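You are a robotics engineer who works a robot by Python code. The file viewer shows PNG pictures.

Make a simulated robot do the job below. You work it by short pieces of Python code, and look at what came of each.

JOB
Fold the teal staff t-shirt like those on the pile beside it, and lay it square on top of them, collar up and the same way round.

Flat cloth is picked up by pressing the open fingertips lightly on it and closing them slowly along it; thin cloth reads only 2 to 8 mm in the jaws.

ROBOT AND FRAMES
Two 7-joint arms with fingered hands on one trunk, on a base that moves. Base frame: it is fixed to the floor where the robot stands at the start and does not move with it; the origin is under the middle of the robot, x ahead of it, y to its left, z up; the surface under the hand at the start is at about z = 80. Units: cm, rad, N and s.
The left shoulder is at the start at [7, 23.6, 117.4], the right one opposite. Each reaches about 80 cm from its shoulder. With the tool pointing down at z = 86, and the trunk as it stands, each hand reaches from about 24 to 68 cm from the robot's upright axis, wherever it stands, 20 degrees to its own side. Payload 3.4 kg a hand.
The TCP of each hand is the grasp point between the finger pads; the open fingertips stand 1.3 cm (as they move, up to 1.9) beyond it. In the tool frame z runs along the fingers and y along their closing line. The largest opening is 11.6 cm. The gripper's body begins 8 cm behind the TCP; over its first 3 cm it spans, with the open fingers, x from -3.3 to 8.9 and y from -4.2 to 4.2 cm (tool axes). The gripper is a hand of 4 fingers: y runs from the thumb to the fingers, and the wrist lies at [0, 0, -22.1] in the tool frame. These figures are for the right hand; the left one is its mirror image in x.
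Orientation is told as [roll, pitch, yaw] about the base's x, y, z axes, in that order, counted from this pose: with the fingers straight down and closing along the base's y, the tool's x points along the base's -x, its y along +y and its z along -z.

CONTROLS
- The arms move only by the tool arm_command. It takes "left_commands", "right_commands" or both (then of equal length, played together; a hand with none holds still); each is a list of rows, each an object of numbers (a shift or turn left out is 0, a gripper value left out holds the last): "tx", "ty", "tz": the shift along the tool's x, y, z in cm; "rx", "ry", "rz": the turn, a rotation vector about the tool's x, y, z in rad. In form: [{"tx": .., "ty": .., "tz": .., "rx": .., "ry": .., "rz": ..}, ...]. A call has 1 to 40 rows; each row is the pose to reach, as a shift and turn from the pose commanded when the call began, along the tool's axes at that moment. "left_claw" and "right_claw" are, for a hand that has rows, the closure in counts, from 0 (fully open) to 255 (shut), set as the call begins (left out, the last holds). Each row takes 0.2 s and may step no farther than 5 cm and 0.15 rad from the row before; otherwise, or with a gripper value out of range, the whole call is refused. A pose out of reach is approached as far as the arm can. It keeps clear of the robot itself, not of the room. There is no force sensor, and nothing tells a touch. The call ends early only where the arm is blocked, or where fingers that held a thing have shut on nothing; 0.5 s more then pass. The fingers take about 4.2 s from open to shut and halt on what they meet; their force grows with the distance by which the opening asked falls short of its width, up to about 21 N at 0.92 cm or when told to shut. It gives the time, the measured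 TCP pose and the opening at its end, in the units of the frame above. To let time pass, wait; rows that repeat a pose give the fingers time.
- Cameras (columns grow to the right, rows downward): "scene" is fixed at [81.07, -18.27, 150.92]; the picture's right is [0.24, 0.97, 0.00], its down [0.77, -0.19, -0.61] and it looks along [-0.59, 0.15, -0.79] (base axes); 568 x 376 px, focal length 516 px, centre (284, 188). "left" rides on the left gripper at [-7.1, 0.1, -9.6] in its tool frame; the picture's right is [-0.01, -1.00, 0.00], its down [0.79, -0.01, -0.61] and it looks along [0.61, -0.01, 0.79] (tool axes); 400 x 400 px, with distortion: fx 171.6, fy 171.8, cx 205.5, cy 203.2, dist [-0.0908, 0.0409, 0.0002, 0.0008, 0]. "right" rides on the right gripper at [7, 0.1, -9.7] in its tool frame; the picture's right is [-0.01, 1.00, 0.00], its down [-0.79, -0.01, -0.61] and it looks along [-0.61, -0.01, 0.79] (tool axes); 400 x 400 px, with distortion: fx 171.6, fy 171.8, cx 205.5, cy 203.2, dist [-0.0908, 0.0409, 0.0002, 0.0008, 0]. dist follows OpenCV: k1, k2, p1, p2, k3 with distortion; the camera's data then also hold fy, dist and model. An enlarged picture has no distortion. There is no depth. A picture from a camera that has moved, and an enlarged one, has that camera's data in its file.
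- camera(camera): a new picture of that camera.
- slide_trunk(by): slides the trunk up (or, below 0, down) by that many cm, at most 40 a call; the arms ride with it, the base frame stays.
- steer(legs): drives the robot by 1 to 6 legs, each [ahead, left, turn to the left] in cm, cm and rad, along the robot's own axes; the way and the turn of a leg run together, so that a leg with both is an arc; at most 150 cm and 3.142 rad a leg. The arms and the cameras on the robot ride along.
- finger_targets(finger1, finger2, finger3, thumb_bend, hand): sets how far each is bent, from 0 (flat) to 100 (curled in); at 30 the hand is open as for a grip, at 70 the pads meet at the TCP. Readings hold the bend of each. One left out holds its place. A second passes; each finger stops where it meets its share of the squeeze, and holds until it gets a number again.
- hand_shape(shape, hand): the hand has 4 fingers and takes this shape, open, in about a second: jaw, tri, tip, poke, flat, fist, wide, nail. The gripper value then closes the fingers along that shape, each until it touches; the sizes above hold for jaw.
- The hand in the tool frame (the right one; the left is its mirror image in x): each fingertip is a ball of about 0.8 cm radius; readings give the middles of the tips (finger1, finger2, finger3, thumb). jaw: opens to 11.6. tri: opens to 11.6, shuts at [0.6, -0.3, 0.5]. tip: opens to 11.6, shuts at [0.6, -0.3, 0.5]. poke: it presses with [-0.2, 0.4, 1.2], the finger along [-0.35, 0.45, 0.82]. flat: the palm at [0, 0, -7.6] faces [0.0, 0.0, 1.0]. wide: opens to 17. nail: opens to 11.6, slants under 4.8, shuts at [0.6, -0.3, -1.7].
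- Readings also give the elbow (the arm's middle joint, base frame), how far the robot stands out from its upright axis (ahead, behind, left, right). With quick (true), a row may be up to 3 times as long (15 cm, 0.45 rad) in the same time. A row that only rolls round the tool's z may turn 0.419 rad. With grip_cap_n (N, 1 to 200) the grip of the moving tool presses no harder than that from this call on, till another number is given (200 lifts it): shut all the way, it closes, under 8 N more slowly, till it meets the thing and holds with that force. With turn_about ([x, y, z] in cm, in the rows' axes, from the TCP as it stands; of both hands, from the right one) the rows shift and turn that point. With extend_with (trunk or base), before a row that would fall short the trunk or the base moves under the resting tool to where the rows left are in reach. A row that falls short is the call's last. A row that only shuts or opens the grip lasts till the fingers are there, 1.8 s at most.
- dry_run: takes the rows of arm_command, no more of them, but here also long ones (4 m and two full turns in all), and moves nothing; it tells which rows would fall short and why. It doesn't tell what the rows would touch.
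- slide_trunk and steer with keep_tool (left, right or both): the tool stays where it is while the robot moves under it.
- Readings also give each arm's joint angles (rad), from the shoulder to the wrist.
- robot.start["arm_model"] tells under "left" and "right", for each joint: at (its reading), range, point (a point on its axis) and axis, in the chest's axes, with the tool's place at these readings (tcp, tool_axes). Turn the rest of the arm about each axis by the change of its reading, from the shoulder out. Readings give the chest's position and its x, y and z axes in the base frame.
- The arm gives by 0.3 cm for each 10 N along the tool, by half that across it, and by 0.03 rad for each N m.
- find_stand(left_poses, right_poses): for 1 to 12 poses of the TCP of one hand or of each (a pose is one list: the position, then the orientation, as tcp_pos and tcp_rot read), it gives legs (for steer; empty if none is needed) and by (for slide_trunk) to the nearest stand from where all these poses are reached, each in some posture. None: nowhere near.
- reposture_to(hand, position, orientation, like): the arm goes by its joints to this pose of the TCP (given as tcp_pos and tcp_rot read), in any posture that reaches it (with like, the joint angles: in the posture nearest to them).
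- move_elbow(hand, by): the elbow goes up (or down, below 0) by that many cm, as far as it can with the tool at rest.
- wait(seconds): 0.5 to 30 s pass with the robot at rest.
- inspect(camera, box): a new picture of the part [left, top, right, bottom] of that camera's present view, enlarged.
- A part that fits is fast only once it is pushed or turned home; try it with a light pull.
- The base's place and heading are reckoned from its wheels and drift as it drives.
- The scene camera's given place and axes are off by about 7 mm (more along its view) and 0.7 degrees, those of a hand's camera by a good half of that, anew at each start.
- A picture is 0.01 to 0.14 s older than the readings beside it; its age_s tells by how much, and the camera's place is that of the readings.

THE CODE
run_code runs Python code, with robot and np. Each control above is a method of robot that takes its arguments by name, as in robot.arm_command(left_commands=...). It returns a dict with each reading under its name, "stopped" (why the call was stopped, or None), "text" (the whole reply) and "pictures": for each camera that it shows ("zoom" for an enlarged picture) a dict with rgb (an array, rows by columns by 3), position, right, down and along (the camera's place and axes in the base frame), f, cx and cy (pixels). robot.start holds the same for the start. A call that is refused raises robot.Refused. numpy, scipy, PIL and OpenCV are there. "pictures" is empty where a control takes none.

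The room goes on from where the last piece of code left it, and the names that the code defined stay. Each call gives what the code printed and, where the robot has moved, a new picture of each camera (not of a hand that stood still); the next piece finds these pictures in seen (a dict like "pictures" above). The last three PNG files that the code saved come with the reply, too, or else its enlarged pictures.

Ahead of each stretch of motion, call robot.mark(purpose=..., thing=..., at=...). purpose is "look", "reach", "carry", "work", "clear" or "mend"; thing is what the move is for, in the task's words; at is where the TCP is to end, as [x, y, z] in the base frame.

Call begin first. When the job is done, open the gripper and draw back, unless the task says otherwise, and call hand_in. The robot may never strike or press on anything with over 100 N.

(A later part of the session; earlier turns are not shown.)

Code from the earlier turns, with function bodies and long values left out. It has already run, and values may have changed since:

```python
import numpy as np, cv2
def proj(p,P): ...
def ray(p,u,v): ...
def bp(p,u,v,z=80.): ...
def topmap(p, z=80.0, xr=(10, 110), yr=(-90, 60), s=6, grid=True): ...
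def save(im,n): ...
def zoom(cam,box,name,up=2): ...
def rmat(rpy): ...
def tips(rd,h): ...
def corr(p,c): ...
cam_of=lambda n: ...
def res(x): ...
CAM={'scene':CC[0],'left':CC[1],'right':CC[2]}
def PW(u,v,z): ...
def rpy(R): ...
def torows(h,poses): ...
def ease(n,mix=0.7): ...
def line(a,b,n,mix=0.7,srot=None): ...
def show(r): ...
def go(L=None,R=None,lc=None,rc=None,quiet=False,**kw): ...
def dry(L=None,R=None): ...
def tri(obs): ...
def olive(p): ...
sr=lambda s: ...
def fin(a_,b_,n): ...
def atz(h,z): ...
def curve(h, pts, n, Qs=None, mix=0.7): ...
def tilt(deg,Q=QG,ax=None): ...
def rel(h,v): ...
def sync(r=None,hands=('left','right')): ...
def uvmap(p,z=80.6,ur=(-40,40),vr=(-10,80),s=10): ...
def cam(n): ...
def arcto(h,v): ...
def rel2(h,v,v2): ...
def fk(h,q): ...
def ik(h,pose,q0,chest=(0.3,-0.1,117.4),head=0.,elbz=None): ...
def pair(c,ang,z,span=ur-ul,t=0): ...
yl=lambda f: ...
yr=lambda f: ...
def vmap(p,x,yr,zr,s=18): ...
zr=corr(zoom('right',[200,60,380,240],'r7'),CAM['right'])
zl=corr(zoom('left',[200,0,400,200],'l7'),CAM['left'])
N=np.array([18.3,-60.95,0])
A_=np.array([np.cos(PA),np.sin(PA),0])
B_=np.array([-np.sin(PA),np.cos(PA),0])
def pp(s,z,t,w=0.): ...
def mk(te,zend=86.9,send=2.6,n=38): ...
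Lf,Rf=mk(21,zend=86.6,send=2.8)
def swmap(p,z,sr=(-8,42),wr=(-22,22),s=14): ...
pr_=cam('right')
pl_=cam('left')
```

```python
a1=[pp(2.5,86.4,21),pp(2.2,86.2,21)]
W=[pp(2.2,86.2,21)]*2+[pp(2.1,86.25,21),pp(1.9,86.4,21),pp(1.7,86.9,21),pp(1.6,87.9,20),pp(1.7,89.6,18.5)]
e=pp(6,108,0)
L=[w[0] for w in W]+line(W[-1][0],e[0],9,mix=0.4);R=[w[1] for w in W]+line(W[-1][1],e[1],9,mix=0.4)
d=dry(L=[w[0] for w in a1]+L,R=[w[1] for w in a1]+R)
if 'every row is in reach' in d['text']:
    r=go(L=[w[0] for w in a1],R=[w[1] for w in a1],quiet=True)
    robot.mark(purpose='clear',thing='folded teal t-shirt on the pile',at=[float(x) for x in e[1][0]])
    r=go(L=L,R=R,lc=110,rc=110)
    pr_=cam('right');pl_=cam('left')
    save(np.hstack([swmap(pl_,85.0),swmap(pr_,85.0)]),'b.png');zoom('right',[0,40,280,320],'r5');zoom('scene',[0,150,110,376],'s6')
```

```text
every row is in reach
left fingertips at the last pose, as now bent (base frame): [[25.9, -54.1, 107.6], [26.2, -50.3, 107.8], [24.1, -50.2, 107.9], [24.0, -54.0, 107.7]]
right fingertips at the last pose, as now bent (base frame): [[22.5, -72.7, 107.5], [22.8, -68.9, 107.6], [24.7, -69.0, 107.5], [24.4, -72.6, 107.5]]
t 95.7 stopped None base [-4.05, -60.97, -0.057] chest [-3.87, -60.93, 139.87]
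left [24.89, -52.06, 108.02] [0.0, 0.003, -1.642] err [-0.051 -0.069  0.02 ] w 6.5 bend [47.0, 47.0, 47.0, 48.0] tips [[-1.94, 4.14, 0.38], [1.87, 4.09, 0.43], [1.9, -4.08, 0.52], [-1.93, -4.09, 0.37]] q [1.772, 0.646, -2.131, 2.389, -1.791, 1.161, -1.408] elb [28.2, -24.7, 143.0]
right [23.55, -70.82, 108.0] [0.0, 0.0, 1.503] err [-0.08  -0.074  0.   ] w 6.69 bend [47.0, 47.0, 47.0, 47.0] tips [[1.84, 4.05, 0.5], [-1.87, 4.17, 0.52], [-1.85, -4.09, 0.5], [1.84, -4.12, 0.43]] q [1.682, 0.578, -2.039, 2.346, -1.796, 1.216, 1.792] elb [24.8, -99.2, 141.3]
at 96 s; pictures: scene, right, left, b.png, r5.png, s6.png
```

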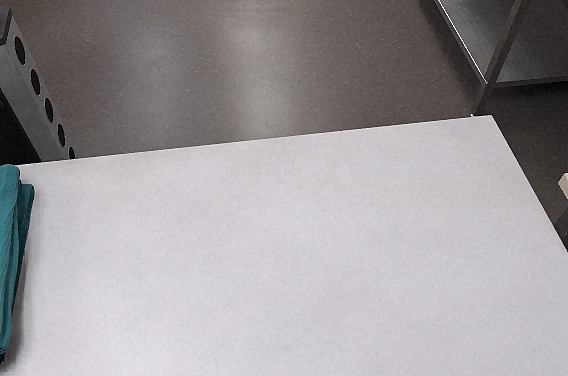

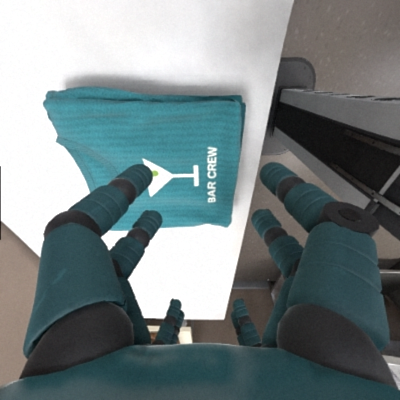

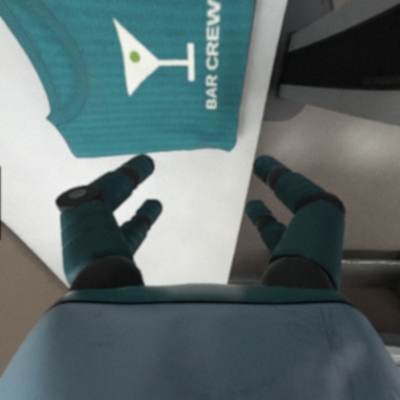

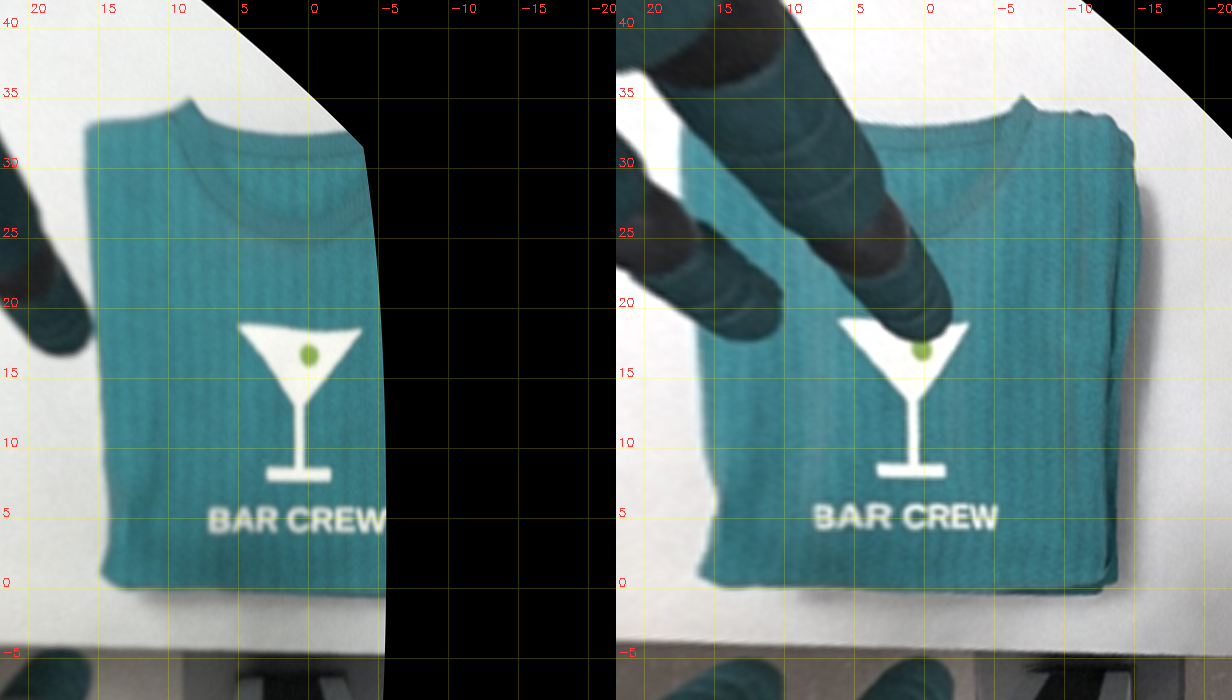

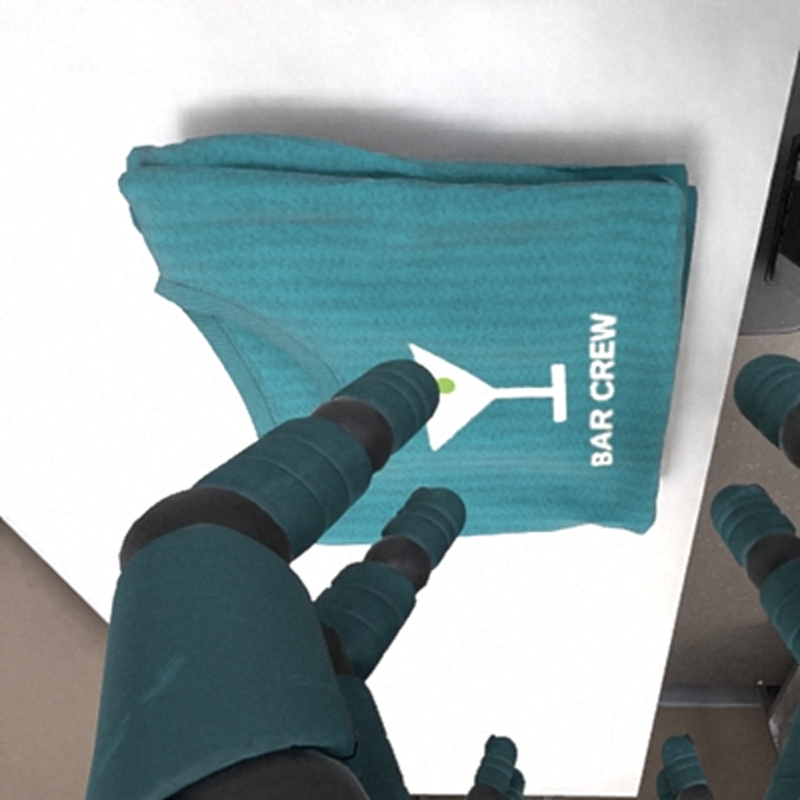

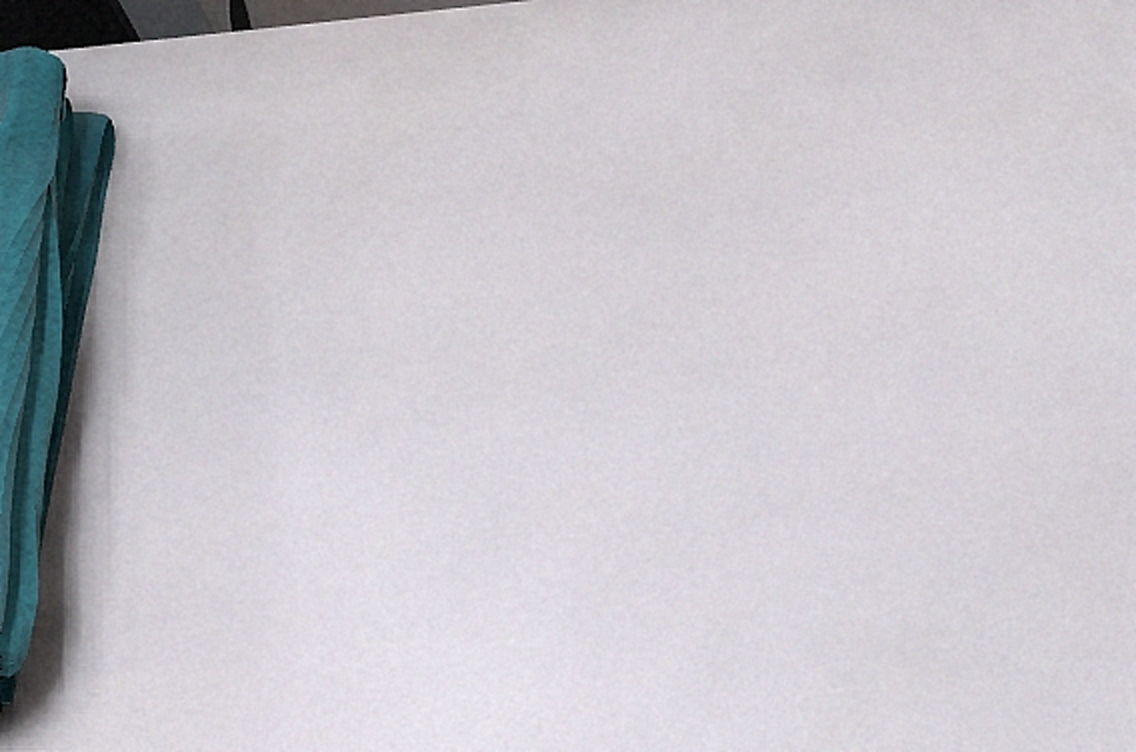

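```python
zr2=corr(zoom('right',[30,60,260,250],'r8'),CAM['right']);zl2=corr(zoom('left',[20,0,260,200],'l8'),CAM['left'])
def sw(P): return np.array([(P-N)@A_,(P-N)@B_,P[2]])
o1=olive(zr2);o2=olive(zl2);print(o1,o2,sw(tri([(zr2,*o1[:2]),(zl2,*o2[:2])])))
ims=[]
for z in(85.0,86.0,87.0):
    a_=swmap(zl2,z,s=9);b_=swmap(zr2,z,s=9);ims.append(cv2.addWeighted(a_,.5,b_,.5,0))
save(np.hstack(ims),'b.png')
```

```text
(np.float64(221.1320754716981), np.float64(233.00943396226415), 106) (np.float64(191.2972972972973), np.float64(95.55743243243244), 296) [16.647 -0.036 85.377]
at 96 s; pictures: r8.png, l8.png, b.png
```

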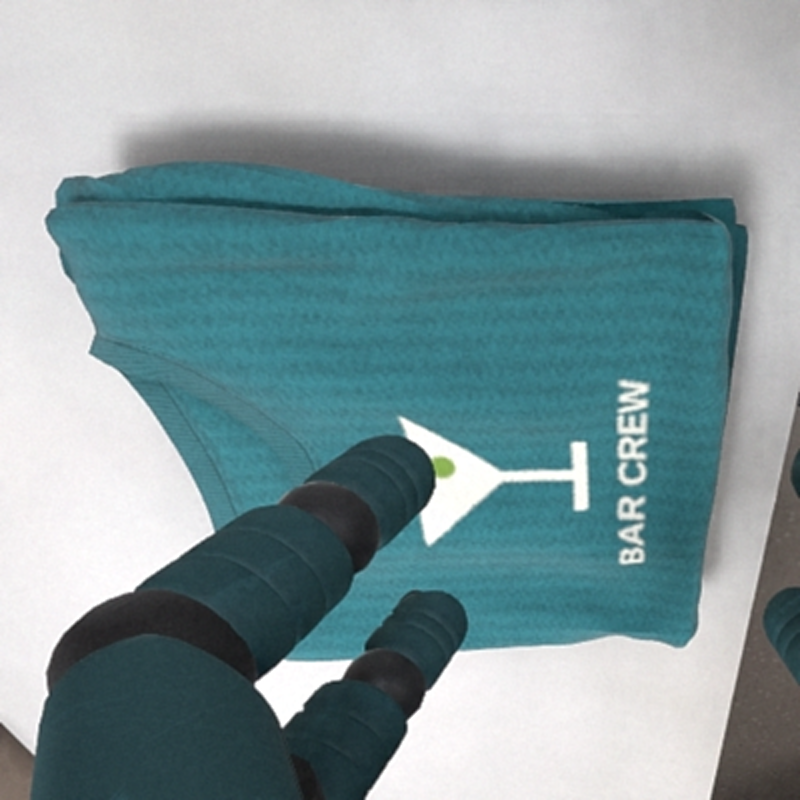

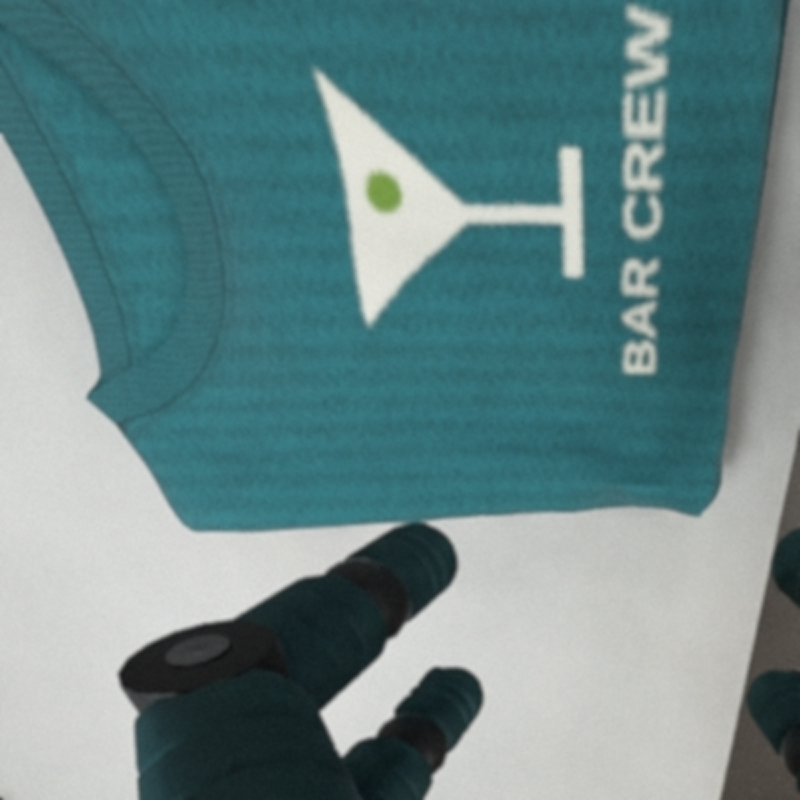

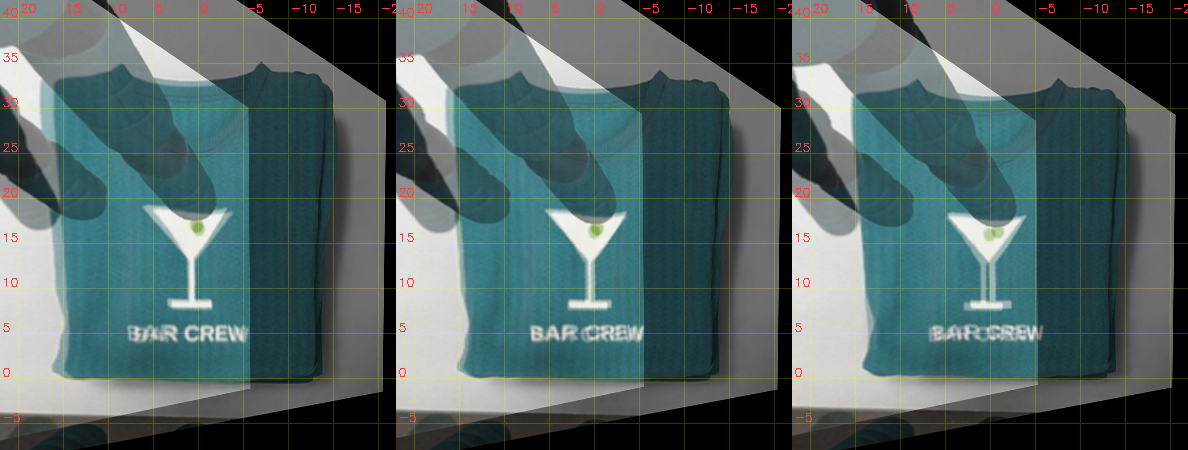

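Request:
hand_in()

```text
Handed in.
```

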